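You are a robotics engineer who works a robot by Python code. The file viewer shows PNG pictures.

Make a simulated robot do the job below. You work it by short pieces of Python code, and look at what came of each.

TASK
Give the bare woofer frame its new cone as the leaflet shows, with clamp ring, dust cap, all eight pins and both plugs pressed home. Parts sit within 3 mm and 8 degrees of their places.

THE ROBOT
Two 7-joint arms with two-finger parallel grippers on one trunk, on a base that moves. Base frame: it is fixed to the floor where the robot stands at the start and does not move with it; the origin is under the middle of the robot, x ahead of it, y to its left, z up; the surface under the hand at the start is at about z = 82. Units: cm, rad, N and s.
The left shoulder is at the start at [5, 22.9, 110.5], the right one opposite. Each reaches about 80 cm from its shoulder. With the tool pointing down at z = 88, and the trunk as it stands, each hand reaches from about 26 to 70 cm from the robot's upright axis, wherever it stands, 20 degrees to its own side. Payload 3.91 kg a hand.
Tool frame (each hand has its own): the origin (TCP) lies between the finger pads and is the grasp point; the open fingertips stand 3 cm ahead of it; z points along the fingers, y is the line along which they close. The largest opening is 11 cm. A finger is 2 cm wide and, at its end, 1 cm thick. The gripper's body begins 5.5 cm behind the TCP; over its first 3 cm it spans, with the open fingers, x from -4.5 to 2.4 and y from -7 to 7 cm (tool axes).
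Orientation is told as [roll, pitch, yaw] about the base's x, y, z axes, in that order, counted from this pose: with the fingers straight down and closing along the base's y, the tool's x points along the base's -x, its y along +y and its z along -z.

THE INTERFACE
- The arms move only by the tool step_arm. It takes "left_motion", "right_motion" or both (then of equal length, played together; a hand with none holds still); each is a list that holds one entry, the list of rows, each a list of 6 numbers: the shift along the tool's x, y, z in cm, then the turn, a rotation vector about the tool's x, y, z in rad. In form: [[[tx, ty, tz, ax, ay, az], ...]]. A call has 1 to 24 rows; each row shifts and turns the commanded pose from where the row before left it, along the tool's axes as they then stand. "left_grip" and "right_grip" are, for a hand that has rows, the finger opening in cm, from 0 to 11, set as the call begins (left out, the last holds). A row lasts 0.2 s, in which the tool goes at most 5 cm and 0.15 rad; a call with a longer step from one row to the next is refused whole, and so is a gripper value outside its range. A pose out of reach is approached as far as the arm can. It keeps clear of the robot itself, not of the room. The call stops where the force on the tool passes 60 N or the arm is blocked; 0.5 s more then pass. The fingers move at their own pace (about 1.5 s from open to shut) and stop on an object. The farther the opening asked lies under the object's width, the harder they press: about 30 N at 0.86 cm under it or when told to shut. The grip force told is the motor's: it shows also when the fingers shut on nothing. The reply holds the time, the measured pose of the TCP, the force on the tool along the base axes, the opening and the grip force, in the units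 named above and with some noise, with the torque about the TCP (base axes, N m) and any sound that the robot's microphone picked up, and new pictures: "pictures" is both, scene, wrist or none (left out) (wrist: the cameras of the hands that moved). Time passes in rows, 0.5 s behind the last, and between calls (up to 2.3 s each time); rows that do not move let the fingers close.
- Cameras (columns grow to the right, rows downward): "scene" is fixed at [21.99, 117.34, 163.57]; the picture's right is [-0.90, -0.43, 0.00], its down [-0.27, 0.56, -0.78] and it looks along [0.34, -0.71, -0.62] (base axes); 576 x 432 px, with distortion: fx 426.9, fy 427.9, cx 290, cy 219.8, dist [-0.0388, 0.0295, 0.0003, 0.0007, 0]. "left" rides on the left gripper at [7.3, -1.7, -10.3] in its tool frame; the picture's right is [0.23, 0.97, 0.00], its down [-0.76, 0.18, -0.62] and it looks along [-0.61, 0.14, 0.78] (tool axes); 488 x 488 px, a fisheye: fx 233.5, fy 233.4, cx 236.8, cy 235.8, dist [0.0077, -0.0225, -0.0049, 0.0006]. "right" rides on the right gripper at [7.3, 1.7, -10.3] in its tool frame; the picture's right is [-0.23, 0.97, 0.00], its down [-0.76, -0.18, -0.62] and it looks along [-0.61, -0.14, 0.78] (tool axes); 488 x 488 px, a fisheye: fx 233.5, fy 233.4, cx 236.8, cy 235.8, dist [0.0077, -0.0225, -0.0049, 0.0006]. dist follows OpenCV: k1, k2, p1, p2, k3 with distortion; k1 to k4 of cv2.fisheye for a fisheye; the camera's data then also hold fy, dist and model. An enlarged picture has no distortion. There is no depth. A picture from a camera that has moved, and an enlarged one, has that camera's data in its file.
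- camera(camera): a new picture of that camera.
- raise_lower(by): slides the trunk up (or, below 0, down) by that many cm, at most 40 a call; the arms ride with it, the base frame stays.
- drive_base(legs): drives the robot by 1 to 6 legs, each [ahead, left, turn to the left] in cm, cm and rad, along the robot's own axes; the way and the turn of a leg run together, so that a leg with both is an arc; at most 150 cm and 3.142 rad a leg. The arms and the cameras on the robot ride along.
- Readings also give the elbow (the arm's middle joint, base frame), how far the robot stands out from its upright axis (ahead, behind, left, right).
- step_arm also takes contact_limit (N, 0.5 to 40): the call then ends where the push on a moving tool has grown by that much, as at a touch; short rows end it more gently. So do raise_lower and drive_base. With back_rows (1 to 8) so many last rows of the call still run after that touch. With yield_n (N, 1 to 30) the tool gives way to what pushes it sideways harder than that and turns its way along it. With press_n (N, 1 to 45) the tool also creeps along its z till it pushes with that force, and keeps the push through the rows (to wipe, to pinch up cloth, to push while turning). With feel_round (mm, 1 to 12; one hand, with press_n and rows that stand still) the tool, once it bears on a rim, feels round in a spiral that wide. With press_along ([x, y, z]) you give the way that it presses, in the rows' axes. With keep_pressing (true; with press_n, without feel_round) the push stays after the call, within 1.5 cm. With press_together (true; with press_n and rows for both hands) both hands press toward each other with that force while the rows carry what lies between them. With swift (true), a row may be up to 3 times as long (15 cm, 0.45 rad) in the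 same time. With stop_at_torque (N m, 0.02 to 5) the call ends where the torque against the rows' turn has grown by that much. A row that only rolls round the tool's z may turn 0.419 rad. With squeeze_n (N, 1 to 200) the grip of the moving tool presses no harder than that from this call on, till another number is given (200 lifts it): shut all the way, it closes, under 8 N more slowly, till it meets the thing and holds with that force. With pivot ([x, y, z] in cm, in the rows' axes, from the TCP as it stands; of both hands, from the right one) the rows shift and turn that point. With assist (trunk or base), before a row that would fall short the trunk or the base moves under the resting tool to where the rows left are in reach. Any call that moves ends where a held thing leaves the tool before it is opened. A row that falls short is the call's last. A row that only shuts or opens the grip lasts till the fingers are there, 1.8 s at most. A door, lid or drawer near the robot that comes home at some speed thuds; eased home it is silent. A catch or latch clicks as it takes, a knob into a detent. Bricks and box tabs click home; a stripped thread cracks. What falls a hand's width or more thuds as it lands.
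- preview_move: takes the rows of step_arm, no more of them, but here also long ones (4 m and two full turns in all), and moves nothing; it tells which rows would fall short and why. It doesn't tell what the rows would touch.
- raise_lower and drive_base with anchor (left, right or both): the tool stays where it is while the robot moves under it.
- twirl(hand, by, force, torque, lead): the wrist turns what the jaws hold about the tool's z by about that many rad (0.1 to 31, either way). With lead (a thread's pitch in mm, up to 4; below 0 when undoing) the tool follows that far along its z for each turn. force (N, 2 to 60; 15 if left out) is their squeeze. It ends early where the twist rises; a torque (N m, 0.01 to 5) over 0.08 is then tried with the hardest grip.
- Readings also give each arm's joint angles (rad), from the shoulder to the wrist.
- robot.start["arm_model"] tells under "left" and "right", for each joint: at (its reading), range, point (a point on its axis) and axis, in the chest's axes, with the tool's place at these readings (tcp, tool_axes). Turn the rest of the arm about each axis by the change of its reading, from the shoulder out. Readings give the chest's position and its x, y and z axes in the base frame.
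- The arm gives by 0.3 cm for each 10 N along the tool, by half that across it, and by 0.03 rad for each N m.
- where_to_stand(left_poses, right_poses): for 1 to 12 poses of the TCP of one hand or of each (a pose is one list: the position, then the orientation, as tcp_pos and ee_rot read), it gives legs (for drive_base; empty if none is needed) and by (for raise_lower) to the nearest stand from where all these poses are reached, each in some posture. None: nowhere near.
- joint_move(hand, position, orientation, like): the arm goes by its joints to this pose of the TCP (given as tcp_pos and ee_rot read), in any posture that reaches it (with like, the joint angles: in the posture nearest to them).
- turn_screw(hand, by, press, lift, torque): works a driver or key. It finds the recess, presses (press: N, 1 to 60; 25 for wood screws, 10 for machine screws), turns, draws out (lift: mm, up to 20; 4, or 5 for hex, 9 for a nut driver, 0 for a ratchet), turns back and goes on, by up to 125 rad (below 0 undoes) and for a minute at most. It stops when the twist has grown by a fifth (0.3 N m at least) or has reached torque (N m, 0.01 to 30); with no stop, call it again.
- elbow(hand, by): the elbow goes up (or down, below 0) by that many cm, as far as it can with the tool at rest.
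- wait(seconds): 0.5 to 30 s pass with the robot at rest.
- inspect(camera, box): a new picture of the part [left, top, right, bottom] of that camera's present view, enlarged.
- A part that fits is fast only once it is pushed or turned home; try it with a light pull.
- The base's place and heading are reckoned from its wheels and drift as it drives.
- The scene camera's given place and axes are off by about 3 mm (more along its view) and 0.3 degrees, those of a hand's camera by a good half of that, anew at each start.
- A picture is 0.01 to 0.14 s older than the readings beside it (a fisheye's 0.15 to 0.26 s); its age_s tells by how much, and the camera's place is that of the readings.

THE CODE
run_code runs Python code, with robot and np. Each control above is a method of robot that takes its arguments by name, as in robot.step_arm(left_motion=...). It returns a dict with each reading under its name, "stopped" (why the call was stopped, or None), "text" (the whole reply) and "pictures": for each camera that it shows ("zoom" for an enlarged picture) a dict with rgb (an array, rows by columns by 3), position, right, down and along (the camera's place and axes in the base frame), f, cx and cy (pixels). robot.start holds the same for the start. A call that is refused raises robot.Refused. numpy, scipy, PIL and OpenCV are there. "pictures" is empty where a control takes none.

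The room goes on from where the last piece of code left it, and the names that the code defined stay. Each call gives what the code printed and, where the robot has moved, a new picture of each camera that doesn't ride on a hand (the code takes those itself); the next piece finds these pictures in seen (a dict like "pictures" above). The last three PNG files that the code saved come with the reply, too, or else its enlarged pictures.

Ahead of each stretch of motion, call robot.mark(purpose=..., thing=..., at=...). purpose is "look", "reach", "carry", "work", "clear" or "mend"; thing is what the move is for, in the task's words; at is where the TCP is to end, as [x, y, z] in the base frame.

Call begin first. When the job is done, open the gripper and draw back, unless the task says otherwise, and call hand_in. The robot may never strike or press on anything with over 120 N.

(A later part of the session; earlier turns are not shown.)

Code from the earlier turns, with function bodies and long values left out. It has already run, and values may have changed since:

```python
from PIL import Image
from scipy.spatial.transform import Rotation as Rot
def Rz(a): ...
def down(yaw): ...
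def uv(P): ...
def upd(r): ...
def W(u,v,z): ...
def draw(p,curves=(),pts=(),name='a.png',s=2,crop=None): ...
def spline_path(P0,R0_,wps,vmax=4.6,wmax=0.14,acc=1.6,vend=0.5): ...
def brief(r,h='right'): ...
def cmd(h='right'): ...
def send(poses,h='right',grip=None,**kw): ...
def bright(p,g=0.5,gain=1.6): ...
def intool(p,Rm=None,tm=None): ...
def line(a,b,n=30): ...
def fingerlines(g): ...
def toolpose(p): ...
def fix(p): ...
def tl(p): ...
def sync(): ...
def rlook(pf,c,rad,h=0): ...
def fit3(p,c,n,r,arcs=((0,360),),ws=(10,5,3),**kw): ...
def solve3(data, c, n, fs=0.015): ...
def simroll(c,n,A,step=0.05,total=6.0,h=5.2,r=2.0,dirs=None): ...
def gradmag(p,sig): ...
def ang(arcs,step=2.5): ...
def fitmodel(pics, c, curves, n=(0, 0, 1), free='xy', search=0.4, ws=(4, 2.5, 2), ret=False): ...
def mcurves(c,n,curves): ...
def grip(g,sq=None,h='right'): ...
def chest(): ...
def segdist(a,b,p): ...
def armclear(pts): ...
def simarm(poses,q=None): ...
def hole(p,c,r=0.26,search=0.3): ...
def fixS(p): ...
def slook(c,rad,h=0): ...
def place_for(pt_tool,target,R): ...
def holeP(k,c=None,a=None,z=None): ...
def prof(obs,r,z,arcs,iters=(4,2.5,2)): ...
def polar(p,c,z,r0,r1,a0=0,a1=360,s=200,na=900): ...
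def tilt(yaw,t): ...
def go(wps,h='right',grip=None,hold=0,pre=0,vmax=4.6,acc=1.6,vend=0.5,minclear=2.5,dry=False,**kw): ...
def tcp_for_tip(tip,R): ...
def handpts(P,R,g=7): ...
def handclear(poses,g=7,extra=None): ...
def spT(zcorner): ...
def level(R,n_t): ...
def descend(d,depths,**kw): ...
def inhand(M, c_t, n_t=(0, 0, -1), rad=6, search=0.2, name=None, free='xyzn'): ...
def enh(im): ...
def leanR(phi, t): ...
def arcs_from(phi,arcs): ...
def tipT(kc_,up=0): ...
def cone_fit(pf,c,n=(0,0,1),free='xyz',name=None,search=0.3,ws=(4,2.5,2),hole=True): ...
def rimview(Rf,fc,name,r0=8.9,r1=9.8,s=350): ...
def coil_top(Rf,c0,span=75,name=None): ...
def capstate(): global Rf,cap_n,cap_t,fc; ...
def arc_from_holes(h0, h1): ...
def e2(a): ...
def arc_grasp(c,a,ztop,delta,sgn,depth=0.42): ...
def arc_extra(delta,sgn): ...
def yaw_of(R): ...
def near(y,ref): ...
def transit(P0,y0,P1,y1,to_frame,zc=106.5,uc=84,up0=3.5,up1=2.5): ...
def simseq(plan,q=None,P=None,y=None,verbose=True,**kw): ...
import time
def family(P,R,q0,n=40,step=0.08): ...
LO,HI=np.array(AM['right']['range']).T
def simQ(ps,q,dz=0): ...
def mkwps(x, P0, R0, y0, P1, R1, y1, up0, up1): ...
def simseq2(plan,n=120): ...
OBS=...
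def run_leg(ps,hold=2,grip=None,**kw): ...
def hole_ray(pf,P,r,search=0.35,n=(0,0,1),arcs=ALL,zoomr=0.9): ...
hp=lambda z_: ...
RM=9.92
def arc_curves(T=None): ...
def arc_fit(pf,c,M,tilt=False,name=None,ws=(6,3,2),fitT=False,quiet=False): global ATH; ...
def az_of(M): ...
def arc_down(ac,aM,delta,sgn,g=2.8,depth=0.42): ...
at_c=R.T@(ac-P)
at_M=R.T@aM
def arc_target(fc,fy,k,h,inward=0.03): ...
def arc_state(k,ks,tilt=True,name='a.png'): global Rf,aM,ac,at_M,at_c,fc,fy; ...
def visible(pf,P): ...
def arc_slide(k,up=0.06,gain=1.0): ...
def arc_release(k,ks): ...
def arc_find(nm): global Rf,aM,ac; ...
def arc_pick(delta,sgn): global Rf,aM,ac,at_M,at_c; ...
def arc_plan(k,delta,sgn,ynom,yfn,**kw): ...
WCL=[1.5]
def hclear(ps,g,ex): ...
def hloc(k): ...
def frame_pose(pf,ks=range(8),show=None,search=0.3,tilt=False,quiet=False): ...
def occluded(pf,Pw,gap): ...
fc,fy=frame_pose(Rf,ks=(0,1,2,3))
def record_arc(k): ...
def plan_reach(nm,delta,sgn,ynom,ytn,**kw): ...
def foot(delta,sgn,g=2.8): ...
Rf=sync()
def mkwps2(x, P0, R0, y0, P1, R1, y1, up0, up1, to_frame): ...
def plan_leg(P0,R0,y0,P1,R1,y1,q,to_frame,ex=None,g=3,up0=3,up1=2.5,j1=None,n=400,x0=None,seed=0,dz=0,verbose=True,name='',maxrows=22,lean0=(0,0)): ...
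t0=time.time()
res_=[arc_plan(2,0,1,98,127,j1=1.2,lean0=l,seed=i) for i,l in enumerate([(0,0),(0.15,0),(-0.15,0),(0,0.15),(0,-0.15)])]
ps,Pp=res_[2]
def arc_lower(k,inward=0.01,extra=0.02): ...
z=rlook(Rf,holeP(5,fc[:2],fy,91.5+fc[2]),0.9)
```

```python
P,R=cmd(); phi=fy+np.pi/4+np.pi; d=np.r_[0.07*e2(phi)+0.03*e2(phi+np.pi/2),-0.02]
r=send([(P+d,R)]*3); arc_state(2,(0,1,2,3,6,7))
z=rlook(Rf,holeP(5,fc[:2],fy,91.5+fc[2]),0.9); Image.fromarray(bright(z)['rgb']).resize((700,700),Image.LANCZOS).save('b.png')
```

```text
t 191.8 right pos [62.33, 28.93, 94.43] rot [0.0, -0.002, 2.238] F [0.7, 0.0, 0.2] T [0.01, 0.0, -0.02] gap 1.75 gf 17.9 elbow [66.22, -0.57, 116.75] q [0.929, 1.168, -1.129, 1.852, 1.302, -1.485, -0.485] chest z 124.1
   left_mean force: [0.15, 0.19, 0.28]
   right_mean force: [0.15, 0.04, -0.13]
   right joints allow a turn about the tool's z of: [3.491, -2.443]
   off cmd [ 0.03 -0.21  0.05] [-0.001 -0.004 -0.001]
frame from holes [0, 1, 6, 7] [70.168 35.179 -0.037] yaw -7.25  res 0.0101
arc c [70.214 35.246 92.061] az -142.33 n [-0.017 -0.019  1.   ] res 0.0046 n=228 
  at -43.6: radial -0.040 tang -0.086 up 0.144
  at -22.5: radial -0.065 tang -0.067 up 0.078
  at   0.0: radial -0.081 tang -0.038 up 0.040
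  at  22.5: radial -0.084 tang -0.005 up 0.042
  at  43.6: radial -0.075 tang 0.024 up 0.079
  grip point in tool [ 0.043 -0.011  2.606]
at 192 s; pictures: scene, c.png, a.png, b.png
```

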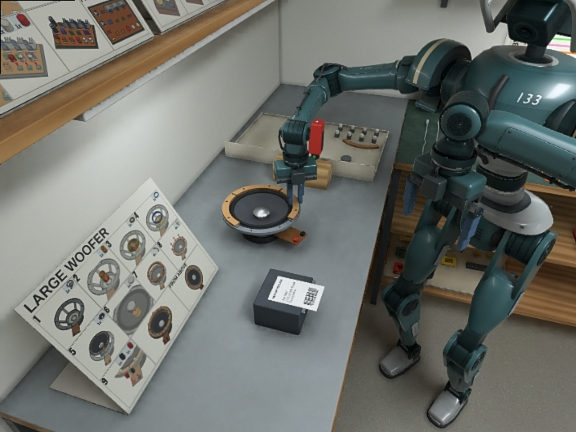

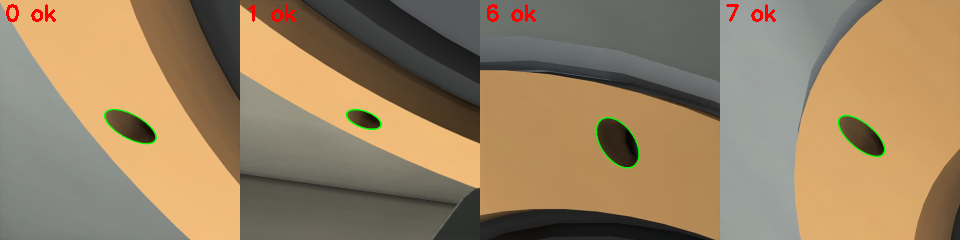

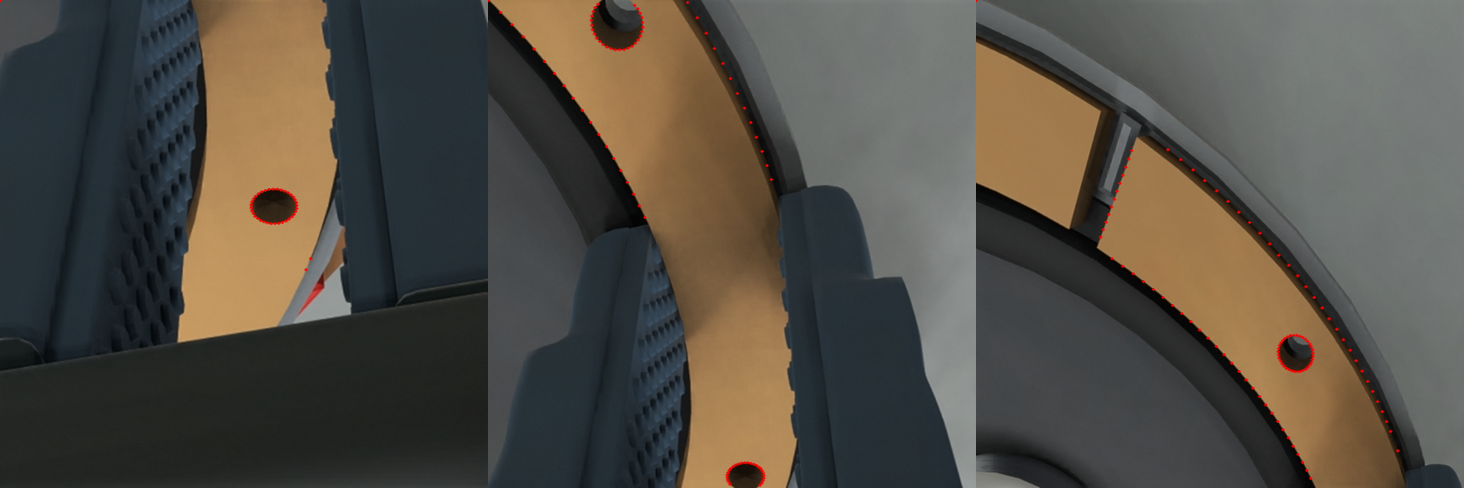

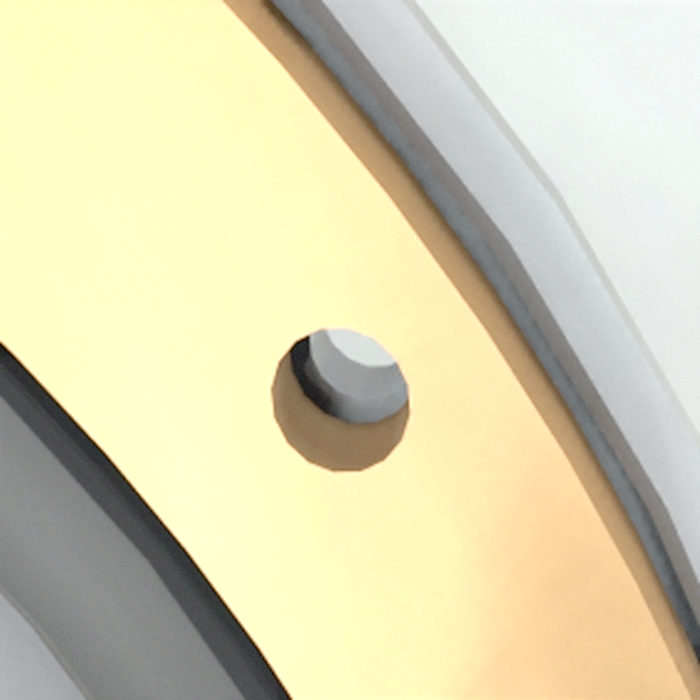

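```python
P,R=cmd(); d=np.r_[0.08*e2(phi)+0.02*e2(phi+np.pi/2),-0.02]
r=send([(P+d,R)]*3); arc_state(2,(0,1,2,3,6,7))
z=rlook(Rf,holeP(5,fc[:2],fy,91.5+fc[2]),0.9); Image.fromarray(bright(z)['rgb']).resize((700,700),Image.LANCZOS).save('b.png')
```

```text
t 192.5 right pos [62.4, 28.96, 94.39] rot [0.0, -0.002, 2.238] F [-0.5, 0.2, 1.6] T [0.0, -0.03, 0.01] gap 1.75 gf 17.4 elbow [65.99, -0.76, 116.57] q [0.925, 1.171, -1.129, 1.855, 1.299, -1.482, -0.483] chest z 124.1
   left_mean force: [-0.3, -0.13, -0.1]
   right_mean force: [0.08, 0.31, 0.66]
   right joints allow a turn about the tool's z of: [3.491, -2.443]
   off cmd [ 0.11 -0.18 -0.  ] [-0.001 -0.004 -0.001]
frame from holes [0, 1, 6, 7] [70.202 35.094  0.002] yaw -7.25  res 0.0089
arc c [70.185 35.051 92.405] az -142.31 n [-0.052 -0.049  0.997] res 0.0048 n=229 
  at -43.6: radial 0.001 tang 0.024 up 0.130
  at -22.5: radial 0.007 tang 0.019 up -0.035
  at   0.0: radial 0.014 tang 0.014 up -0.117
  at  22.5: radial 0.022 tang 0.006 up -0.089
  at  43.6: radial 0.029 tang -0.005 up 0.032
  grip point in tool [ 0.03  -0.018  2.668]
at 193 s; pictures: scene, c.png, a.png, b.png
```

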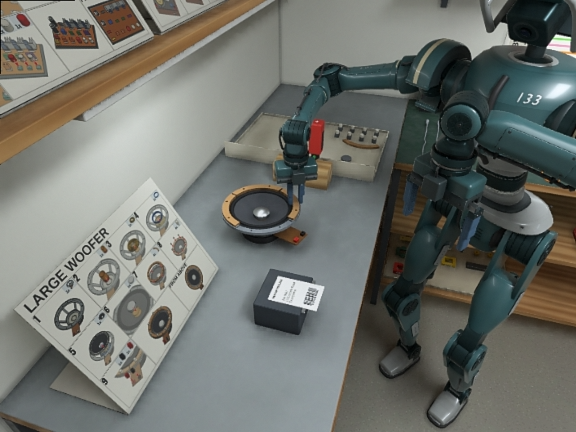

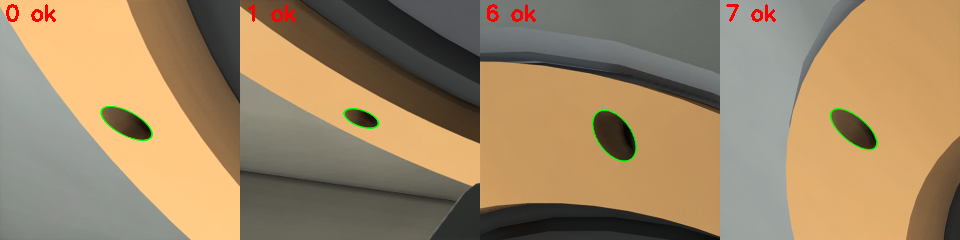

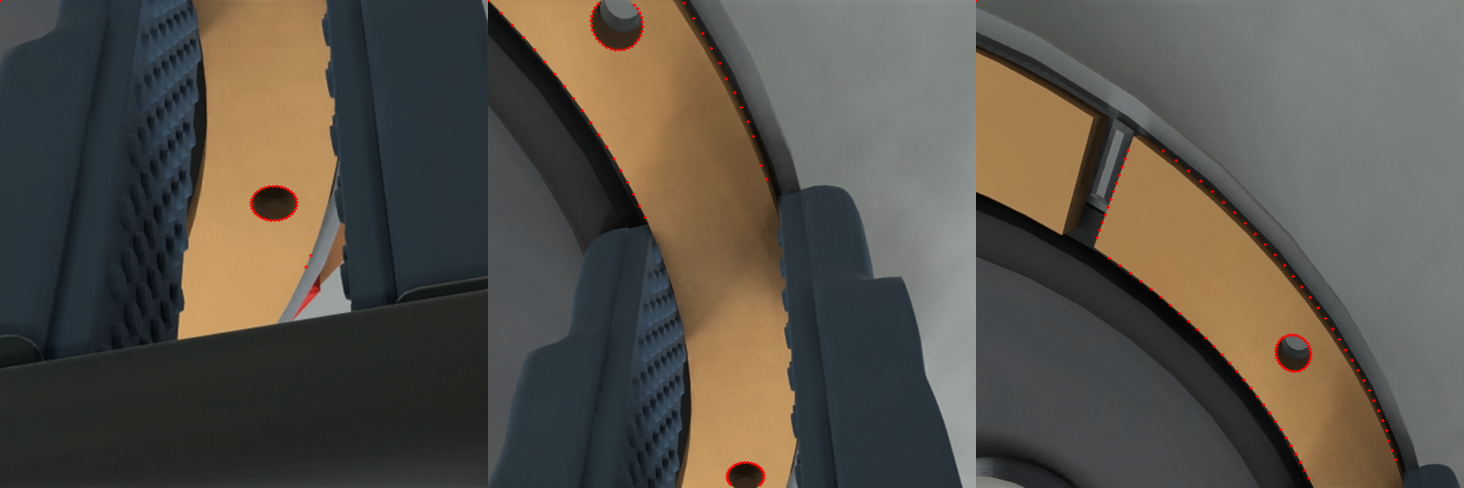

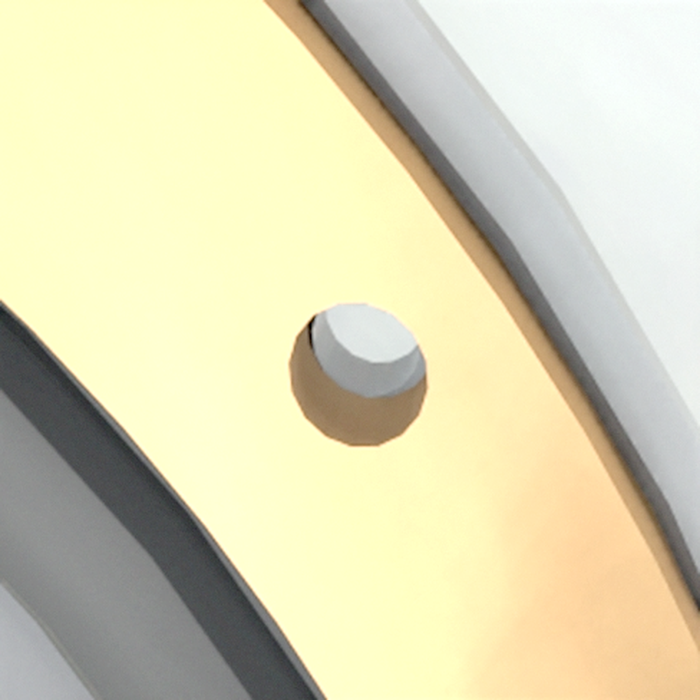

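```python
def arc_release(k,ks):
    global at_M,at_c
    P,R=cmd(); robot.mark(purpose='clear',thing='arc',at=(P+[0,0,3]).tolist())
    r=send([(P+[0,0,0.1],R),(P+[0,0,0.25],R),(P+[0,0,0.25],R)],grip=2.8)
    pf=sync(); P,R=cmd(); f_,y_=frame_pose(pf,ks=ks,quiet=True); at_M=R.T@Rz(y_+np.pi/4+k*np.pi/2); at_c=R.T@(np.r_[f_[:2],91.8+f_[2]]-P)
    arc_state(k,ks,tilt=False); return r
r=arc_release(2,(0,1,6,7)); record_arc(2)
z=rlook(Rf,holeP(5,fc[:2],fy,91.5+fc[2]),0.9); Image.fromarray(bright(z)['rgb']).resize((700,700),Image.LANCZOS).save('b.png')
WCL[0]=0.7
res_=[plan_reach('C',0,1,127,5,seed=i,lean0=l,j1=1.2) for i,l in enumerate([(0,0),(-0.15,-0.1)])]
```

```text
t 193.2 right pos [62.34, 28.86, 94.41] rot [0.0, -0.002, 2.238] F [-0.5, 0.1, 0.2] T [-0.03, 0.03, 0.0] gap 2.80 gf 0.1 elbow [66.03, -0.72, 116.4] q [0.929, 1.173, -1.127, 1.859, 1.302, -1.487, -0.483] chest z 124.1
   right joints allow a turn about the tool's z of: [3.491, -2.443]
   off cmd [ 0.02 -0.15 -0.21] [-0.     0.    -0.001]
frame from holes [0, 1, 6, 7] [70.207 35.046 -0.059] yaw -7.25  res 0.0097
arc c [70.187 35.032 91.722] az -142.20 n [-0. -0.  1.] res 0.0049 n=303 
  at -43.6: radial 0.019 tang 0.023 up -0.019
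  at -22.5: radial 0.023 tang 0.015 up -0.019
  at   0.0: radial 0.025 tang 0.006 up -0.019
  at  22.5: radial 0.022 tang -0.004 up -0.019
  at  43.6: radial 0.017 tang -0.011 up -0.019
  grip point in tool [0.096 0.    2.659]
{0: (0.024, -0.009), 1: (0.004, -0.021), 6: (np.float64(-0.033), np.float64(0.072)), 7: (np.float64(0.023), np.float64(0.077)), 4: (np.float64(0.023), np.float64(0.015)), 5: (np.float64(0.022), np.float64(-0.004))}
 cost 16.5 22 rows arm 3.9 hand 2.9 wall 4.1 err 0.02 dq 0.14 mar 0.13 s6 0.47 L 80 q [ 1.06  2.38 -2.31  1.78  1.95 -0.47  0.03] lean [-0.03 -0.  ] yawf [0.37 0.6  0.91]
66 20 95.7 | 66 19 97.6 | 67 18 98.5 | 69 16 99.3 | 72 13 99.8 | 75 9 100.1 | 78 6 100.3 | 80 3 100.3 | 82 -1 100.2 | 84 -5 100.0 | 84 -9 99.8 | 83 -13 99.5 | 80 -16 98.9 | 77 -19 98.2 | 73 -22 97.3 | 70 -25 96.4 | 67 -28 95.4 | 63 -31 94.3 | 60 -33 92.8 | 58 -35 90.5 | 58 -35 88.4 | 58 -35 87.9
 cost 16.6 22 rows arm 3.9 hand 2.8 wall 4.7 err 0.02 dq 0.13 mar 0.13 s6 0.48 L 81 q [ 1.08  2.38 -2.3   1.78  1.94 -0.48  0.04] lean [-0.07 -0.04] yawf [0.34 0.53 0.82]
66 20 95.6 | 66 20 97.7 | 67 18 99.1 | 69 16 100.3 | 72 13 101.1 | 75 9 101.7 | 78 6 101.9 | 80 2 101.8 | 82 -2 101.5 | 84 -6 101.1 | 84 -10 100.5 | 82 -14 99.8 | 80 -17 99.0 | 77 -20 98.1 | 73 -23 97.1 | 70 -26 96.0 | 67 -29 95.0 | 63 -31 93.9 | 60 -34 92.5 | 58 -35 90.3 | 58 -35 88.4 | 58 -35 87.9
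at 193 s; pictures: scene, c.png, a.png, b.png
```

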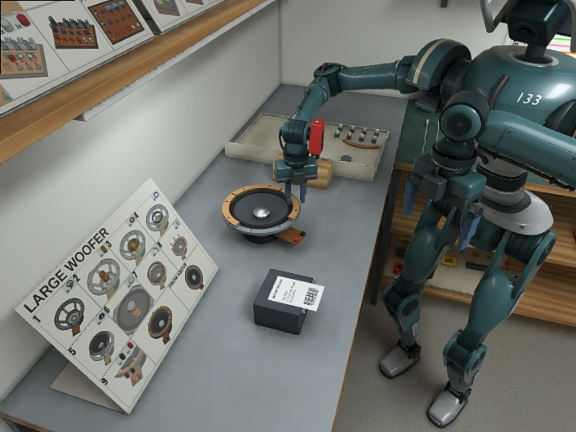

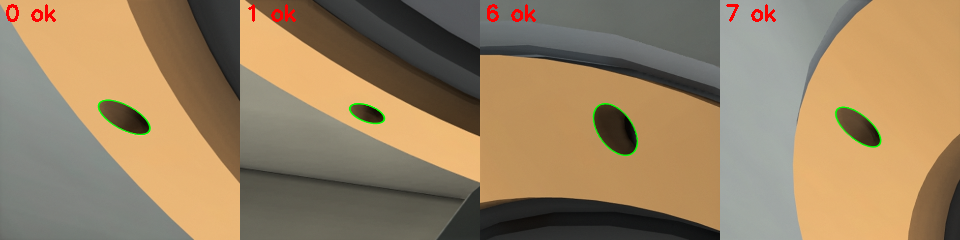

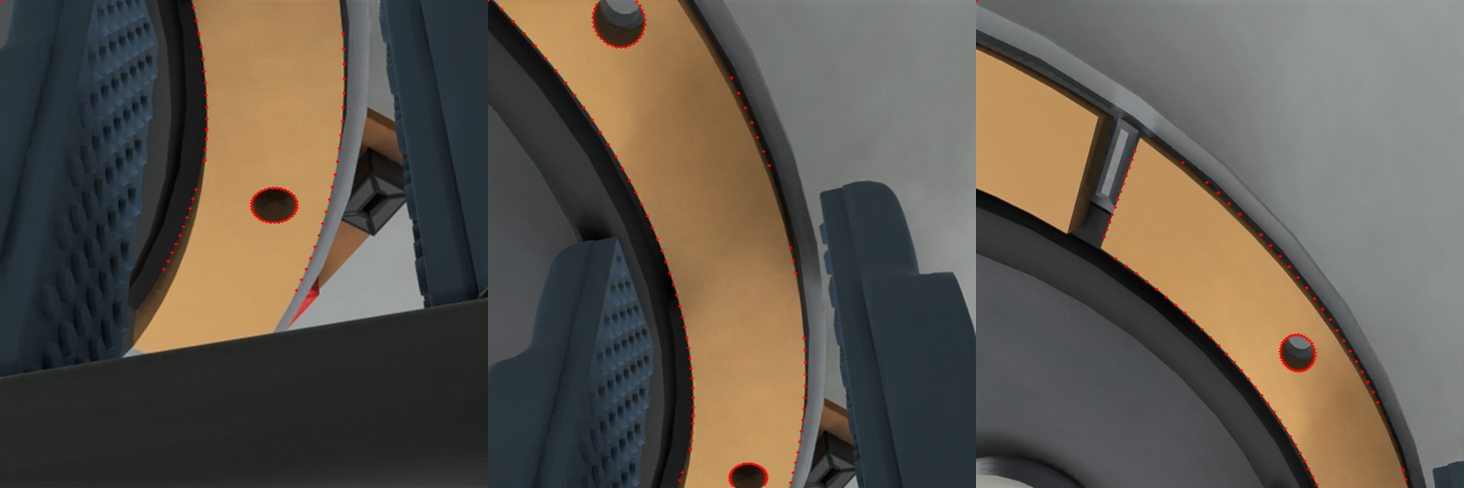

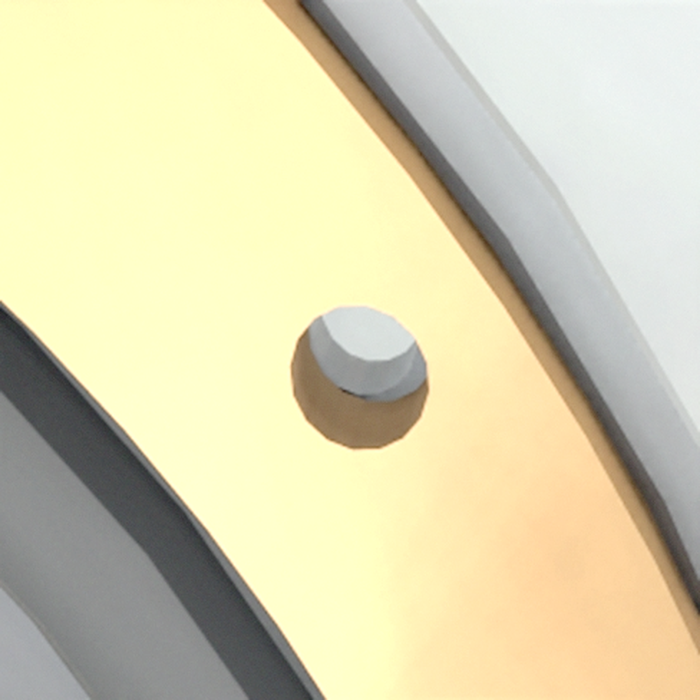

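```python
ps,Pg=res_[0]
robot.mark(purpose='reach',thing='arc',at=Pg.tolist())
r=run_leg(ps); arc_find('C')
Pg,fing=foot(0,1,2.45); z=rlook(Rf,Pg-[0,0,2.5],6); draw(z,[fing],[],'c.png'); RfC=Rf
```

```text
t 198.1 right pos [62.28, -26.38, 88.45] rot [-0.007, -0.003, 0.092] F [-0.5, 0.1, 0.3] T [-0.03, 0.01, 0.01] gap 2.80 gf 0.0 elbow [48.09, -25.55, 133.83] q [1.054, 2.374, -2.306, 1.775, 1.958, -0.466, 0.033] chest z 124.4
   left_mean force: [-0.05, 0.55, 0.2]
   right_mean force: [0.02, 0.14, -0.46]
   right joints allow a turn about the tool's z of: [3.665, -3.142]
   off cmd [ 0.15 -0.28  0.52] [-0.007 -0.004 -0.001]
arc c [ 62.975 -35.977  83.35 ] az 95.41 n [0. 0. 1.] res 0.0045 n=339
at 198 s; pictures: scene, b.png, a.png, c.png
```

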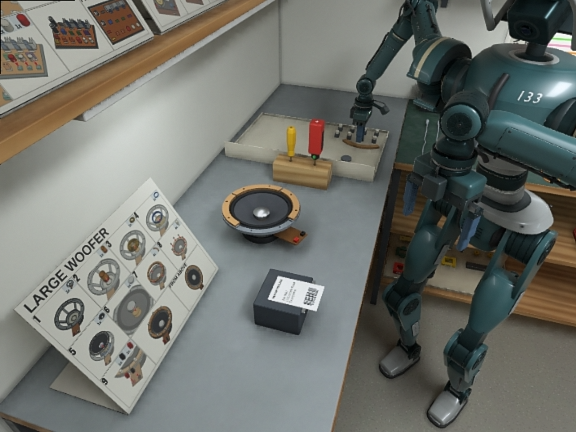

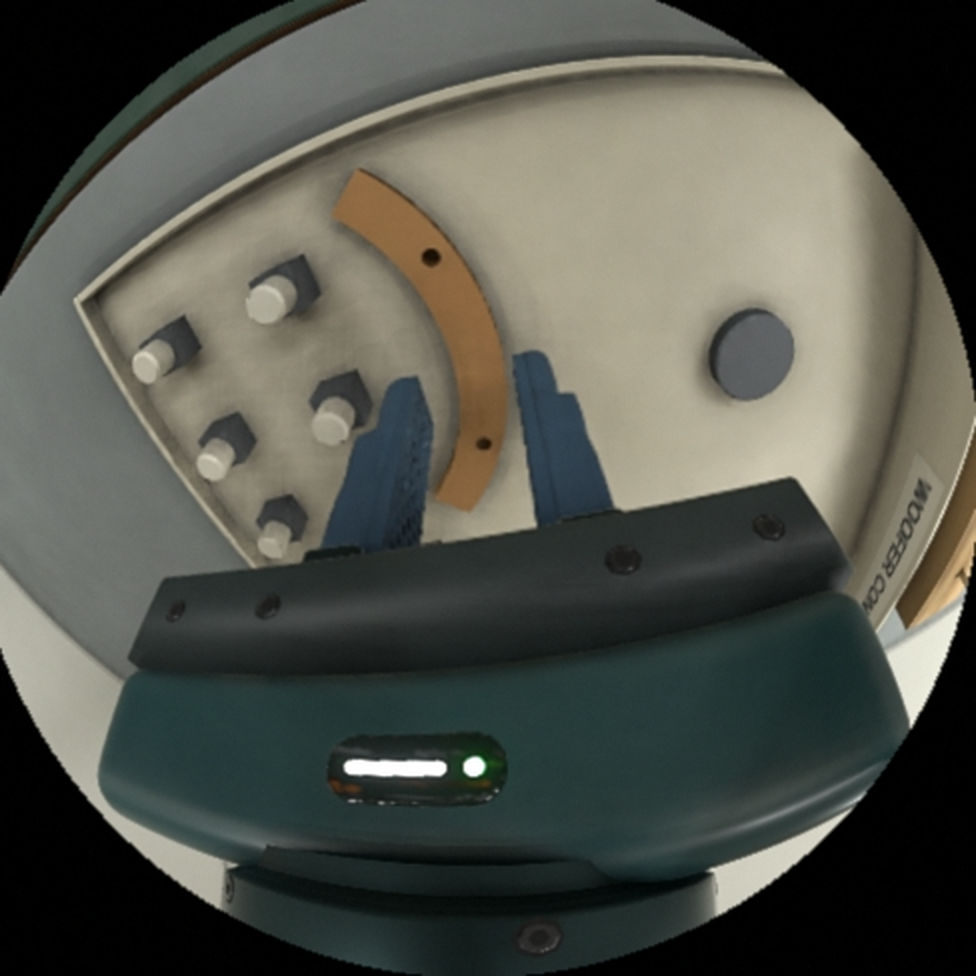

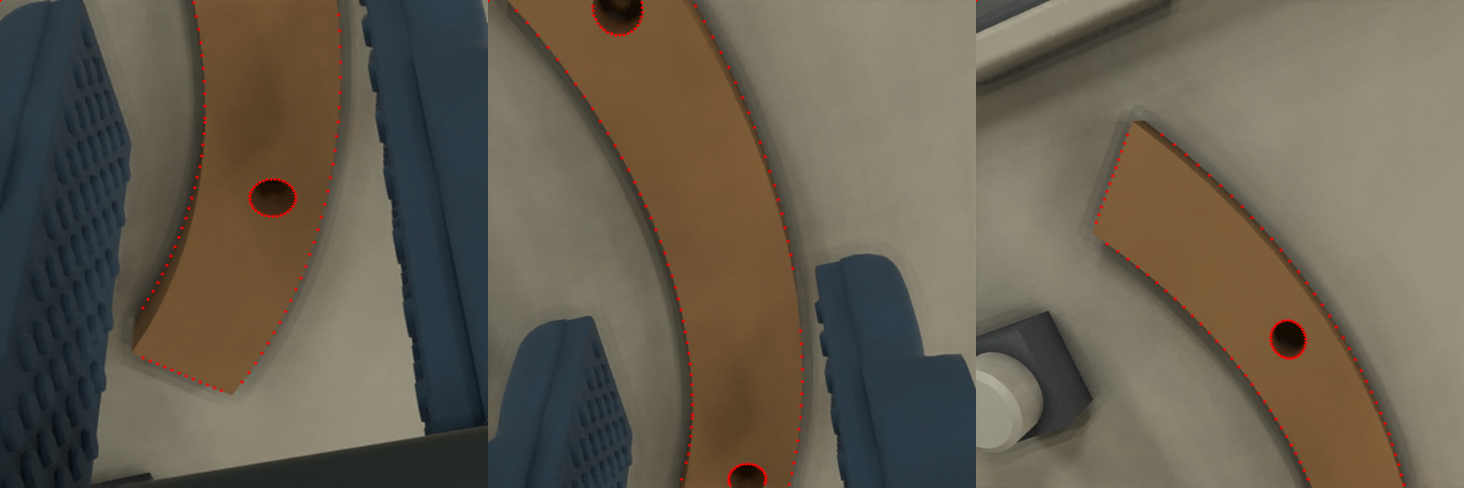

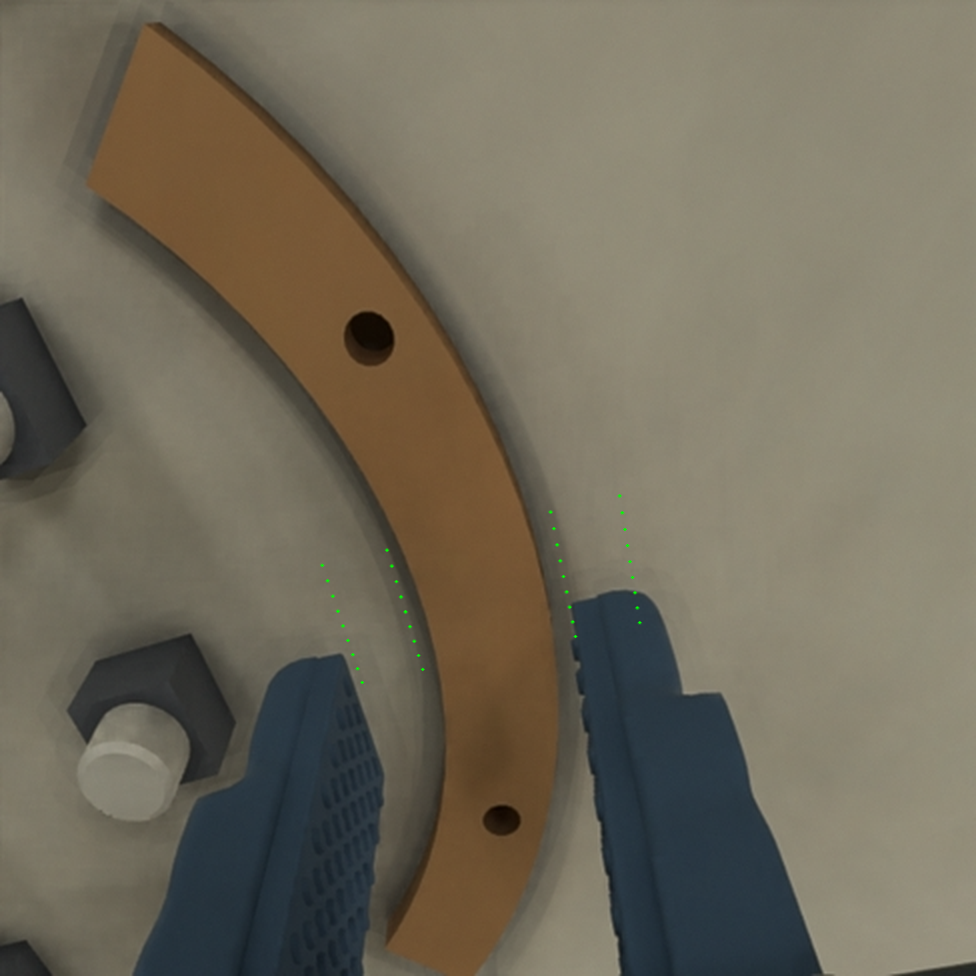

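```python
PZ1={i:rlook(Rf,np.r_[OBS[i][0],83.6],1.6,2.0) for i in (0,1,4,5,6)}
Image.fromarray(np.hstack([bright(PZ1[i])['rgb'] for i in (0,1,4)])).save('c.png')
arc_down.__defaults__=(2.8,0.42)
if arc_pick(0,1):
    PZ2={i:rlook(Rf,np.r_[OBS[i][0],83.6],1.6,2.0) for i in (0,1,4,5)}
    Image.fromarray(np.hstack([bright(PZ2[i])['rgb'] for i in (0,1,4)])).save('b.png')
    WCL[0]=1.0; res_=[arc_plan(1,0,1,5,37,j1=1.3,seed=i,lean0=l,maxrows=23) for i,l in enumerate([(0,0),(-0.15,-0.1)])]
```

```text
t 199.8 right pos [62.05, -26.12, 85.81] rot [0.004, -0.001, 0.1] F [-0.1, -0.2, 0.3] T [0.02, -0.01, 0.0] gap 2.80 gf 0.0 elbow [48.99, -25.97, 131.73] q [1.127, 2.32, -2.395, 1.73, 1.946, -0.422, 0.035] chest z 124.4
   left_mean force: [0.0, -0.21, 0.15]
   right_mean force: [-0.14, 0.2, 0.1]
   right joints allow a turn about the tool's z of: [3.665, -3.142]
   off cmd [ 0.01 -0.02 -0.07] [ 0.004 -0.001  0.006]
arc c [ 63.025 -36.073  83.268] az 95.50 n [0. 0. 1.] res 0.0043 n=329 
grip point in tool [ 0.037 -0.074  2.445] yaw err 0.15
t 200.8 right pos [62.05, -26.13, 85.82] rot [0.002, -0.001, 0.1] F [0.1, -0.4, -0.3] T [-0.02, -0.02, 0.01] gap 1.75 gf 16.4 elbow [48.74, -26.09, 131.57] q [1.127, 2.32, -2.395, 1.73, 1.946, -0.422, 0.035] chest z 124.4
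   left_mean force: [0.19, -0.06, 0.28]
   right_mean force: [0.07, -0.11, -0.13]
   right joints allow a turn about the tool's z of: [3.665, -3.142]
   off cmd [-0.05 -0.01  0.11] [0.002 0.001 0.001]
arc c [ 62.97  -36.021  83.342] az 95.38 n [0. 0. 1.] res 0.0039 n=226 
grip point [ 0.065 -0.013  2.382]
 cost 17.2 23 rows arm 5.2 hand 2.9 wall 2.7 err 0.00 dq 0.14 mar 0.15 s6 0.45 L 92 q [ 1.24  0.76 -1.34  1.28  1.34 -1.5   0.96] lean [0.11 0.08] yawf [0.21 0.72 0.98]
58 -35 87.0 | 58 -35 89.8 | 62 -33 91.1 | 66 -31 91.7 | 70 -29 92.5 | 73 -26 93.4 | 77 -23 94.4 | 80 -20 95.3 | 83 -16 96.1 | 85 -13 96.8 | 87 -9 97.3 | 88 -4 97.5 | 87 0 97.7 | 85 5 97.7 | 84 9 97.7 | 82 13 97.7 | 80 17 97.7 | 77 21 97.7 | 75 25 97.6 | 72 29 97.5 | 70 32 97.4 | 70 33 96.2 | 70 33 95.7
 cost 17.4 23 rows arm 5.1 hand 2.7 wall 2.5 err 0.00 dq 0.12 mar 0.14 s6 0.45 L 92 q [ 1.25  0.76 -1.35  1.28  1.35 -1.5   0.96] lean [0.18 0.02] yawf [0.17 0.56 0.77]
58 -35 87.0 | 58 -35 89.7 | 62 -33 90.7 | 66 -31 91.2 | 69 -28 91.9 | 73 -25 92.9 | 76 -22 94.0 | 79 -19 95.1 | 82 -16 96.1 | 85 -12 97.0 | 87 -8 97.7 | 88 -4 97.8 | 87 1 97.7 | 85 5 97.7 | 83 9 97.6 | 81 13 97.5 | 79 17 97.4 | 77 21 97.4 | 75 25 97.4 | 72 29 97.4 | 70 32 97.3 | 70 33 96.2 | 70 33 95.7
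at 201 s; pictures: scene, c.png, a.png, b.png
```

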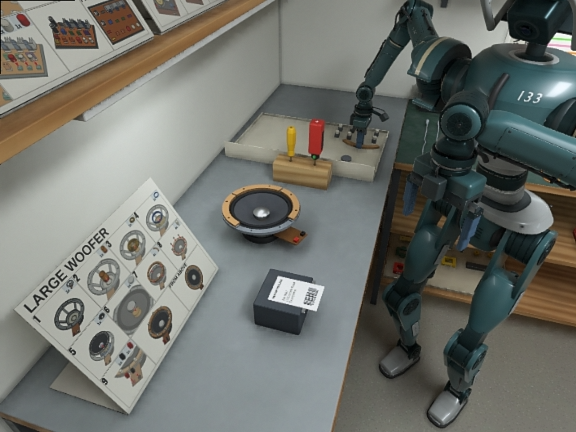

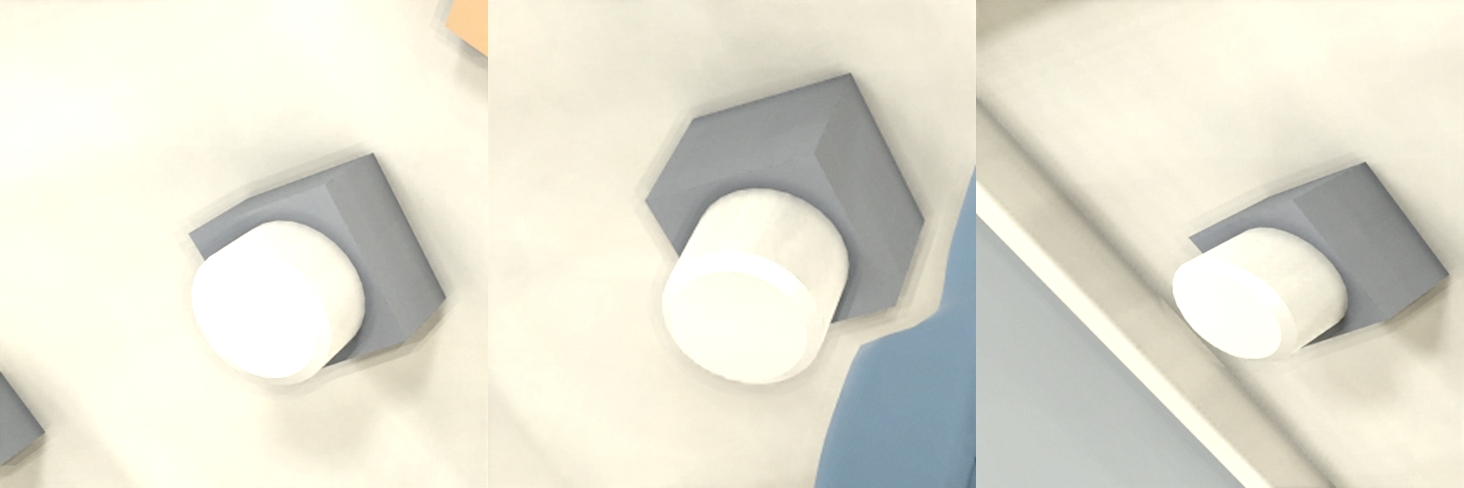

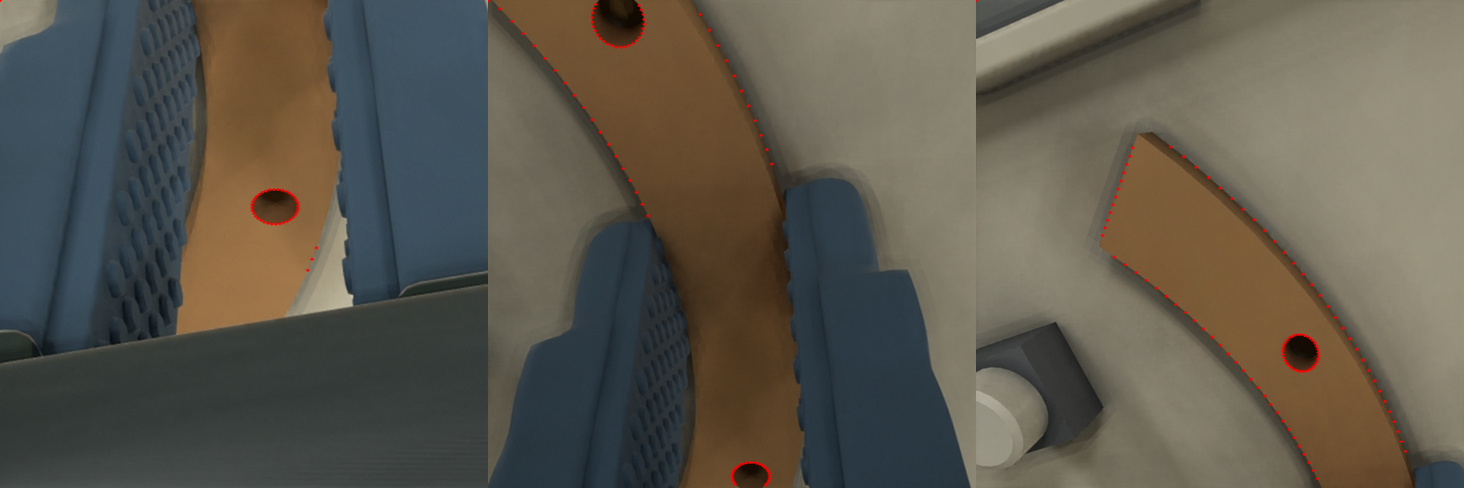

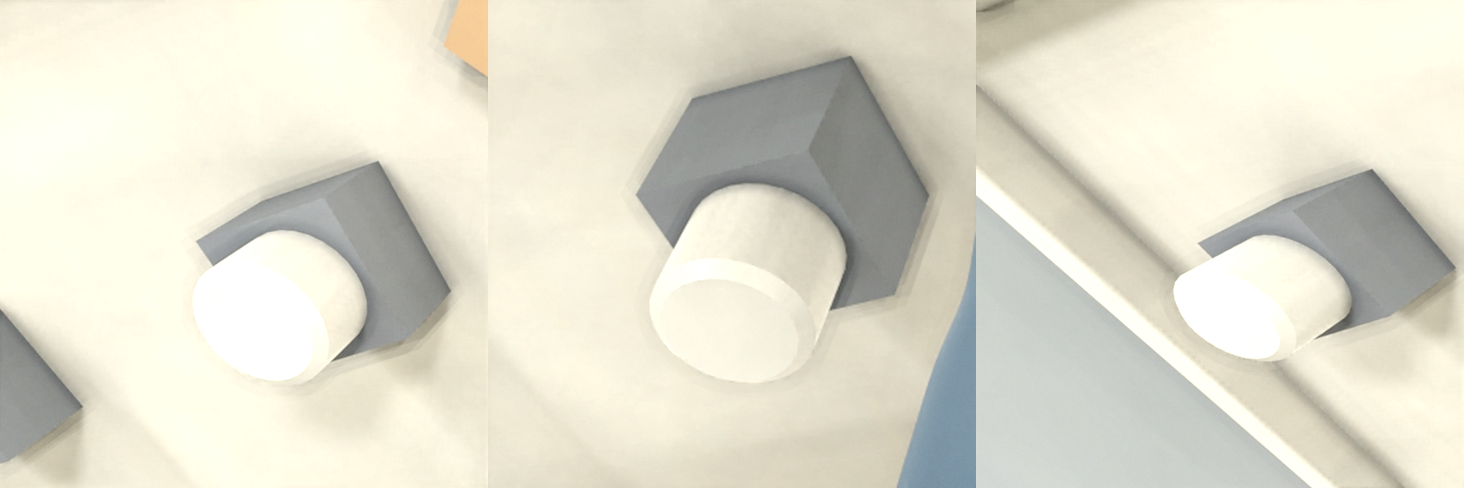

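```python
ps,Pp=res_[0]
robot.mark(purpose='carry',thing='arc',at=(Pp-[0,0,1.5]).tolist())
r=run_leg(ps)
Image.fromarray(sync()['rgb']).resize((976,976),Image.LANCZOS).save('b.png')
arc_state(1,(0,1,4,5,6,7))
```

```text
t 205.7 right pos [63.95, 43.01, 95.78] rot [0.007, 0.001, 0.661] F [0.6, 0.3, 0.5] T [0.02, 0.01, -0.01] gap 1.75 gf 15.7 elbow [64.12, 12.88, 117.43] q [1.265, 0.759, -1.375, 1.29, 1.368, -1.489, 0.969] chest z 124.3
   right joints allow a turn about the tool's z of: [2.094, -3.84]
   off cmd [-0.24 -0.    0.1 ] [ 0.004  0.007 -0.002]
frame from holes [] [70.2  35.14  0.  ] yaw -7.31  res 0.0000
arc c [70.02  35.209 93.373] az 127.57 n [-0.001  0.005  1.   ] res 0.0035 n=230 
  at -43.6: radial 0.050 tang 0.165 up 1.529
  at -22.5: radial 0.113 tang 0.135 up 1.526
  at   0.0: radial 0.164 tang 0.080 up 1.531
  at  22.5: radial 0.190 tang 0.009 up 1.542
  at  43.6: radial 0.188 tang -0.061 up 1.556
  grip point in tool [ 0.073 -0.009  2.375]
at 206 s; pictures: scene, b.png, c.png, a.png
```

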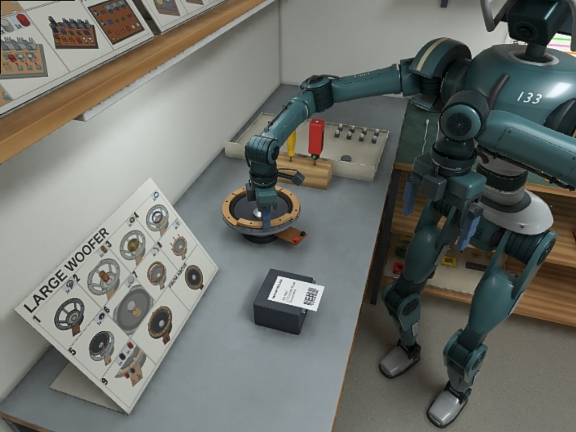

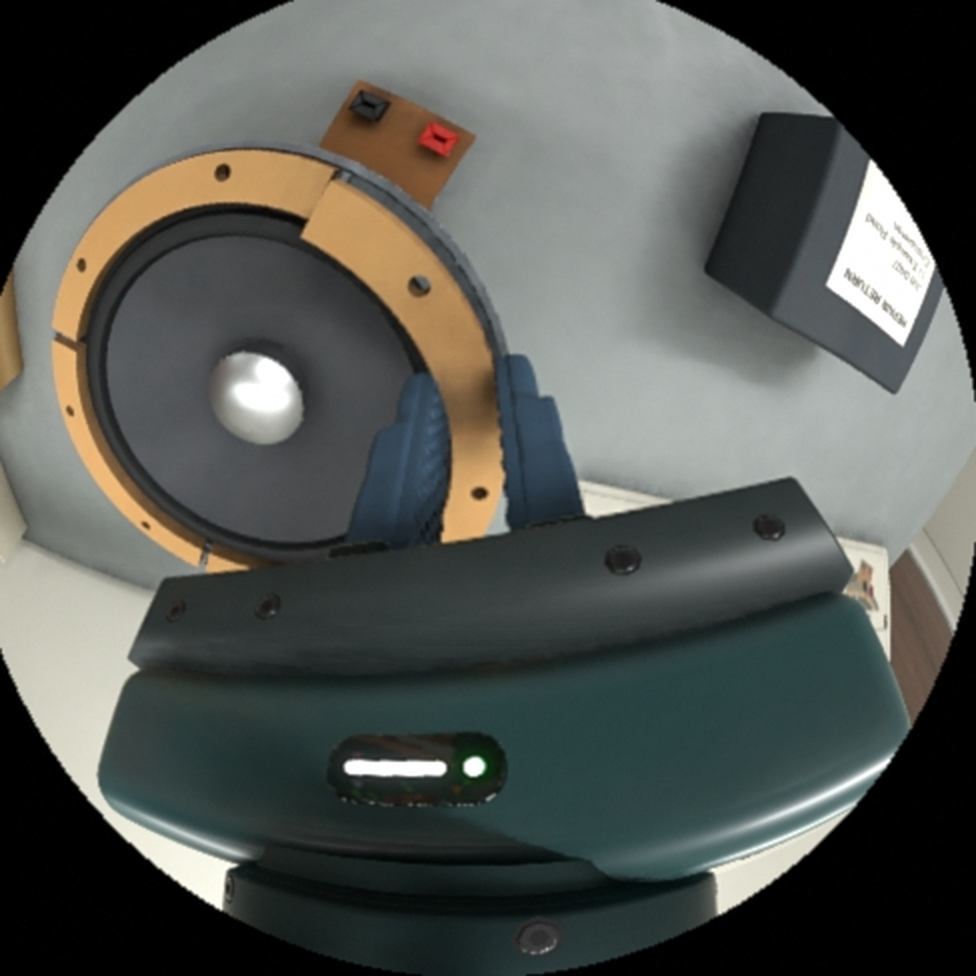

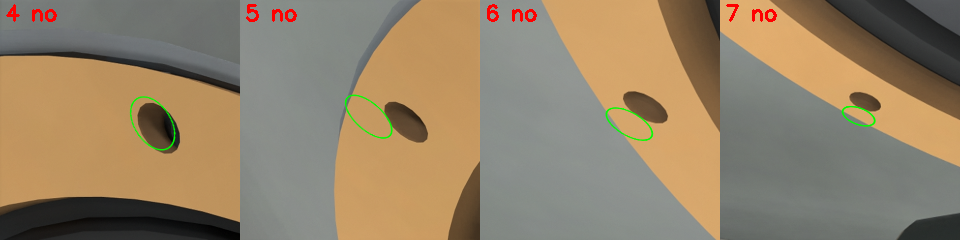

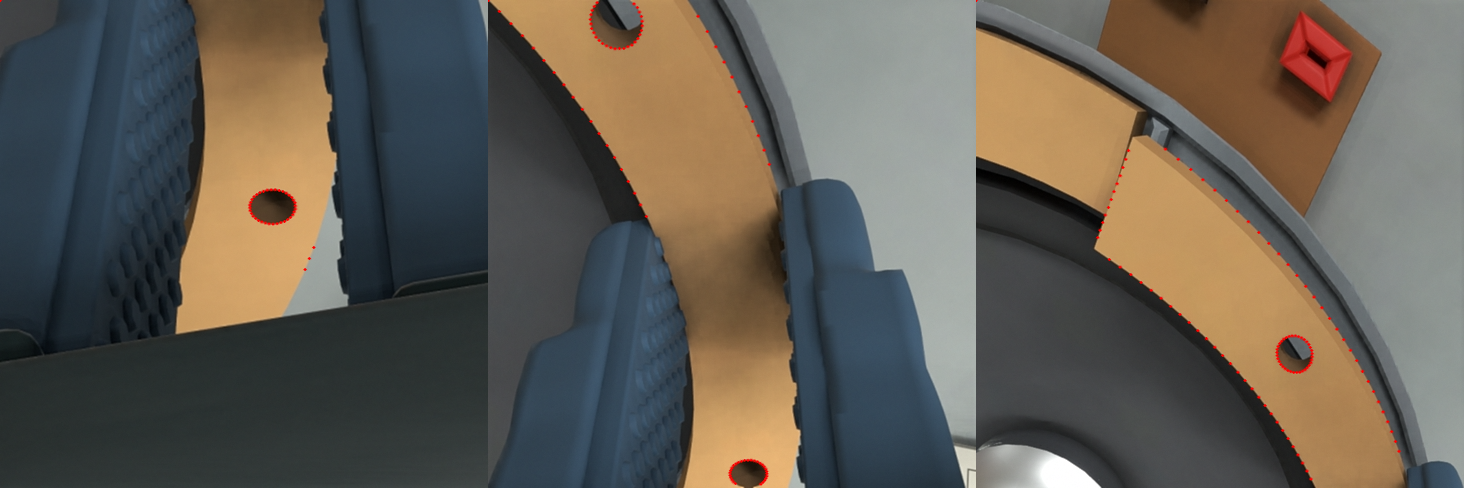

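```python
Rf=sync(); print(cmd()[0],Rf.get('age_s'),Rf.get('raw',{}).get('age_s')); fc,fy=frame_pose(Rf,ks=(4,5,6,7),show='c.png',search=0.7)
print(robot.camera(camera='right')['text'][:300])
```

```text
[64.027 43.11  95.706] 0.235 0.235
frame from holes [6] [69.497 35.793  0.   ] yaw -7.31  res 0.0000
taken
at 206 s; pictures: c.png
```

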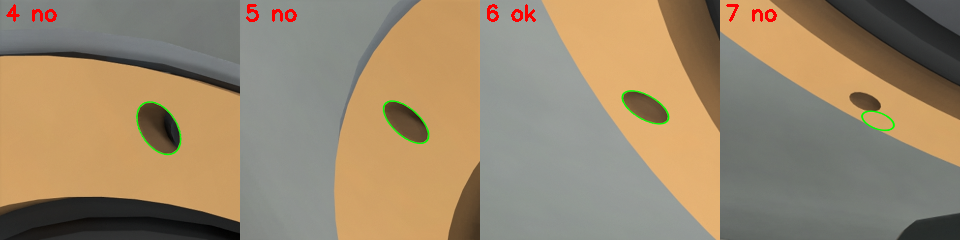

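```python
upd(robot.wait(seconds=0.5))
arc_state(1,(4,5,6,7))
SK2=rlook(Rf,[56.9,36.8,87.1],3.2); SK2fc=(fc.copy(),fy); Image.fromarray(SK2['rgb']).resize((976,976),Image.LANCZOS).save('b.png')
```

```text
frame from holes [4, 5, 6, 7] [70.107 35.209 -0.082] yaw -7.28  res 0.0136
arc c [70.033 35.2   93.397] az 127.62 n [0.001 0.003 1.   ] res 0.0033 n=230 
  at -43.6: radial -0.017 tang 0.054 up 1.646
  at -22.5: radial 0.010 tang 0.056 up 1.650
  at   0.0: radial 0.038 tang 0.046 up 1.658
  at  22.5: radial 0.060 tang 0.027 up 1.670
  at  43.6: radial 0.072 tang 0.002 up 1.683
  grip point in tool [ 0.076 -0.009  2.369]
at 206 s; pictures: scene, c.png, a.png, b.png
```

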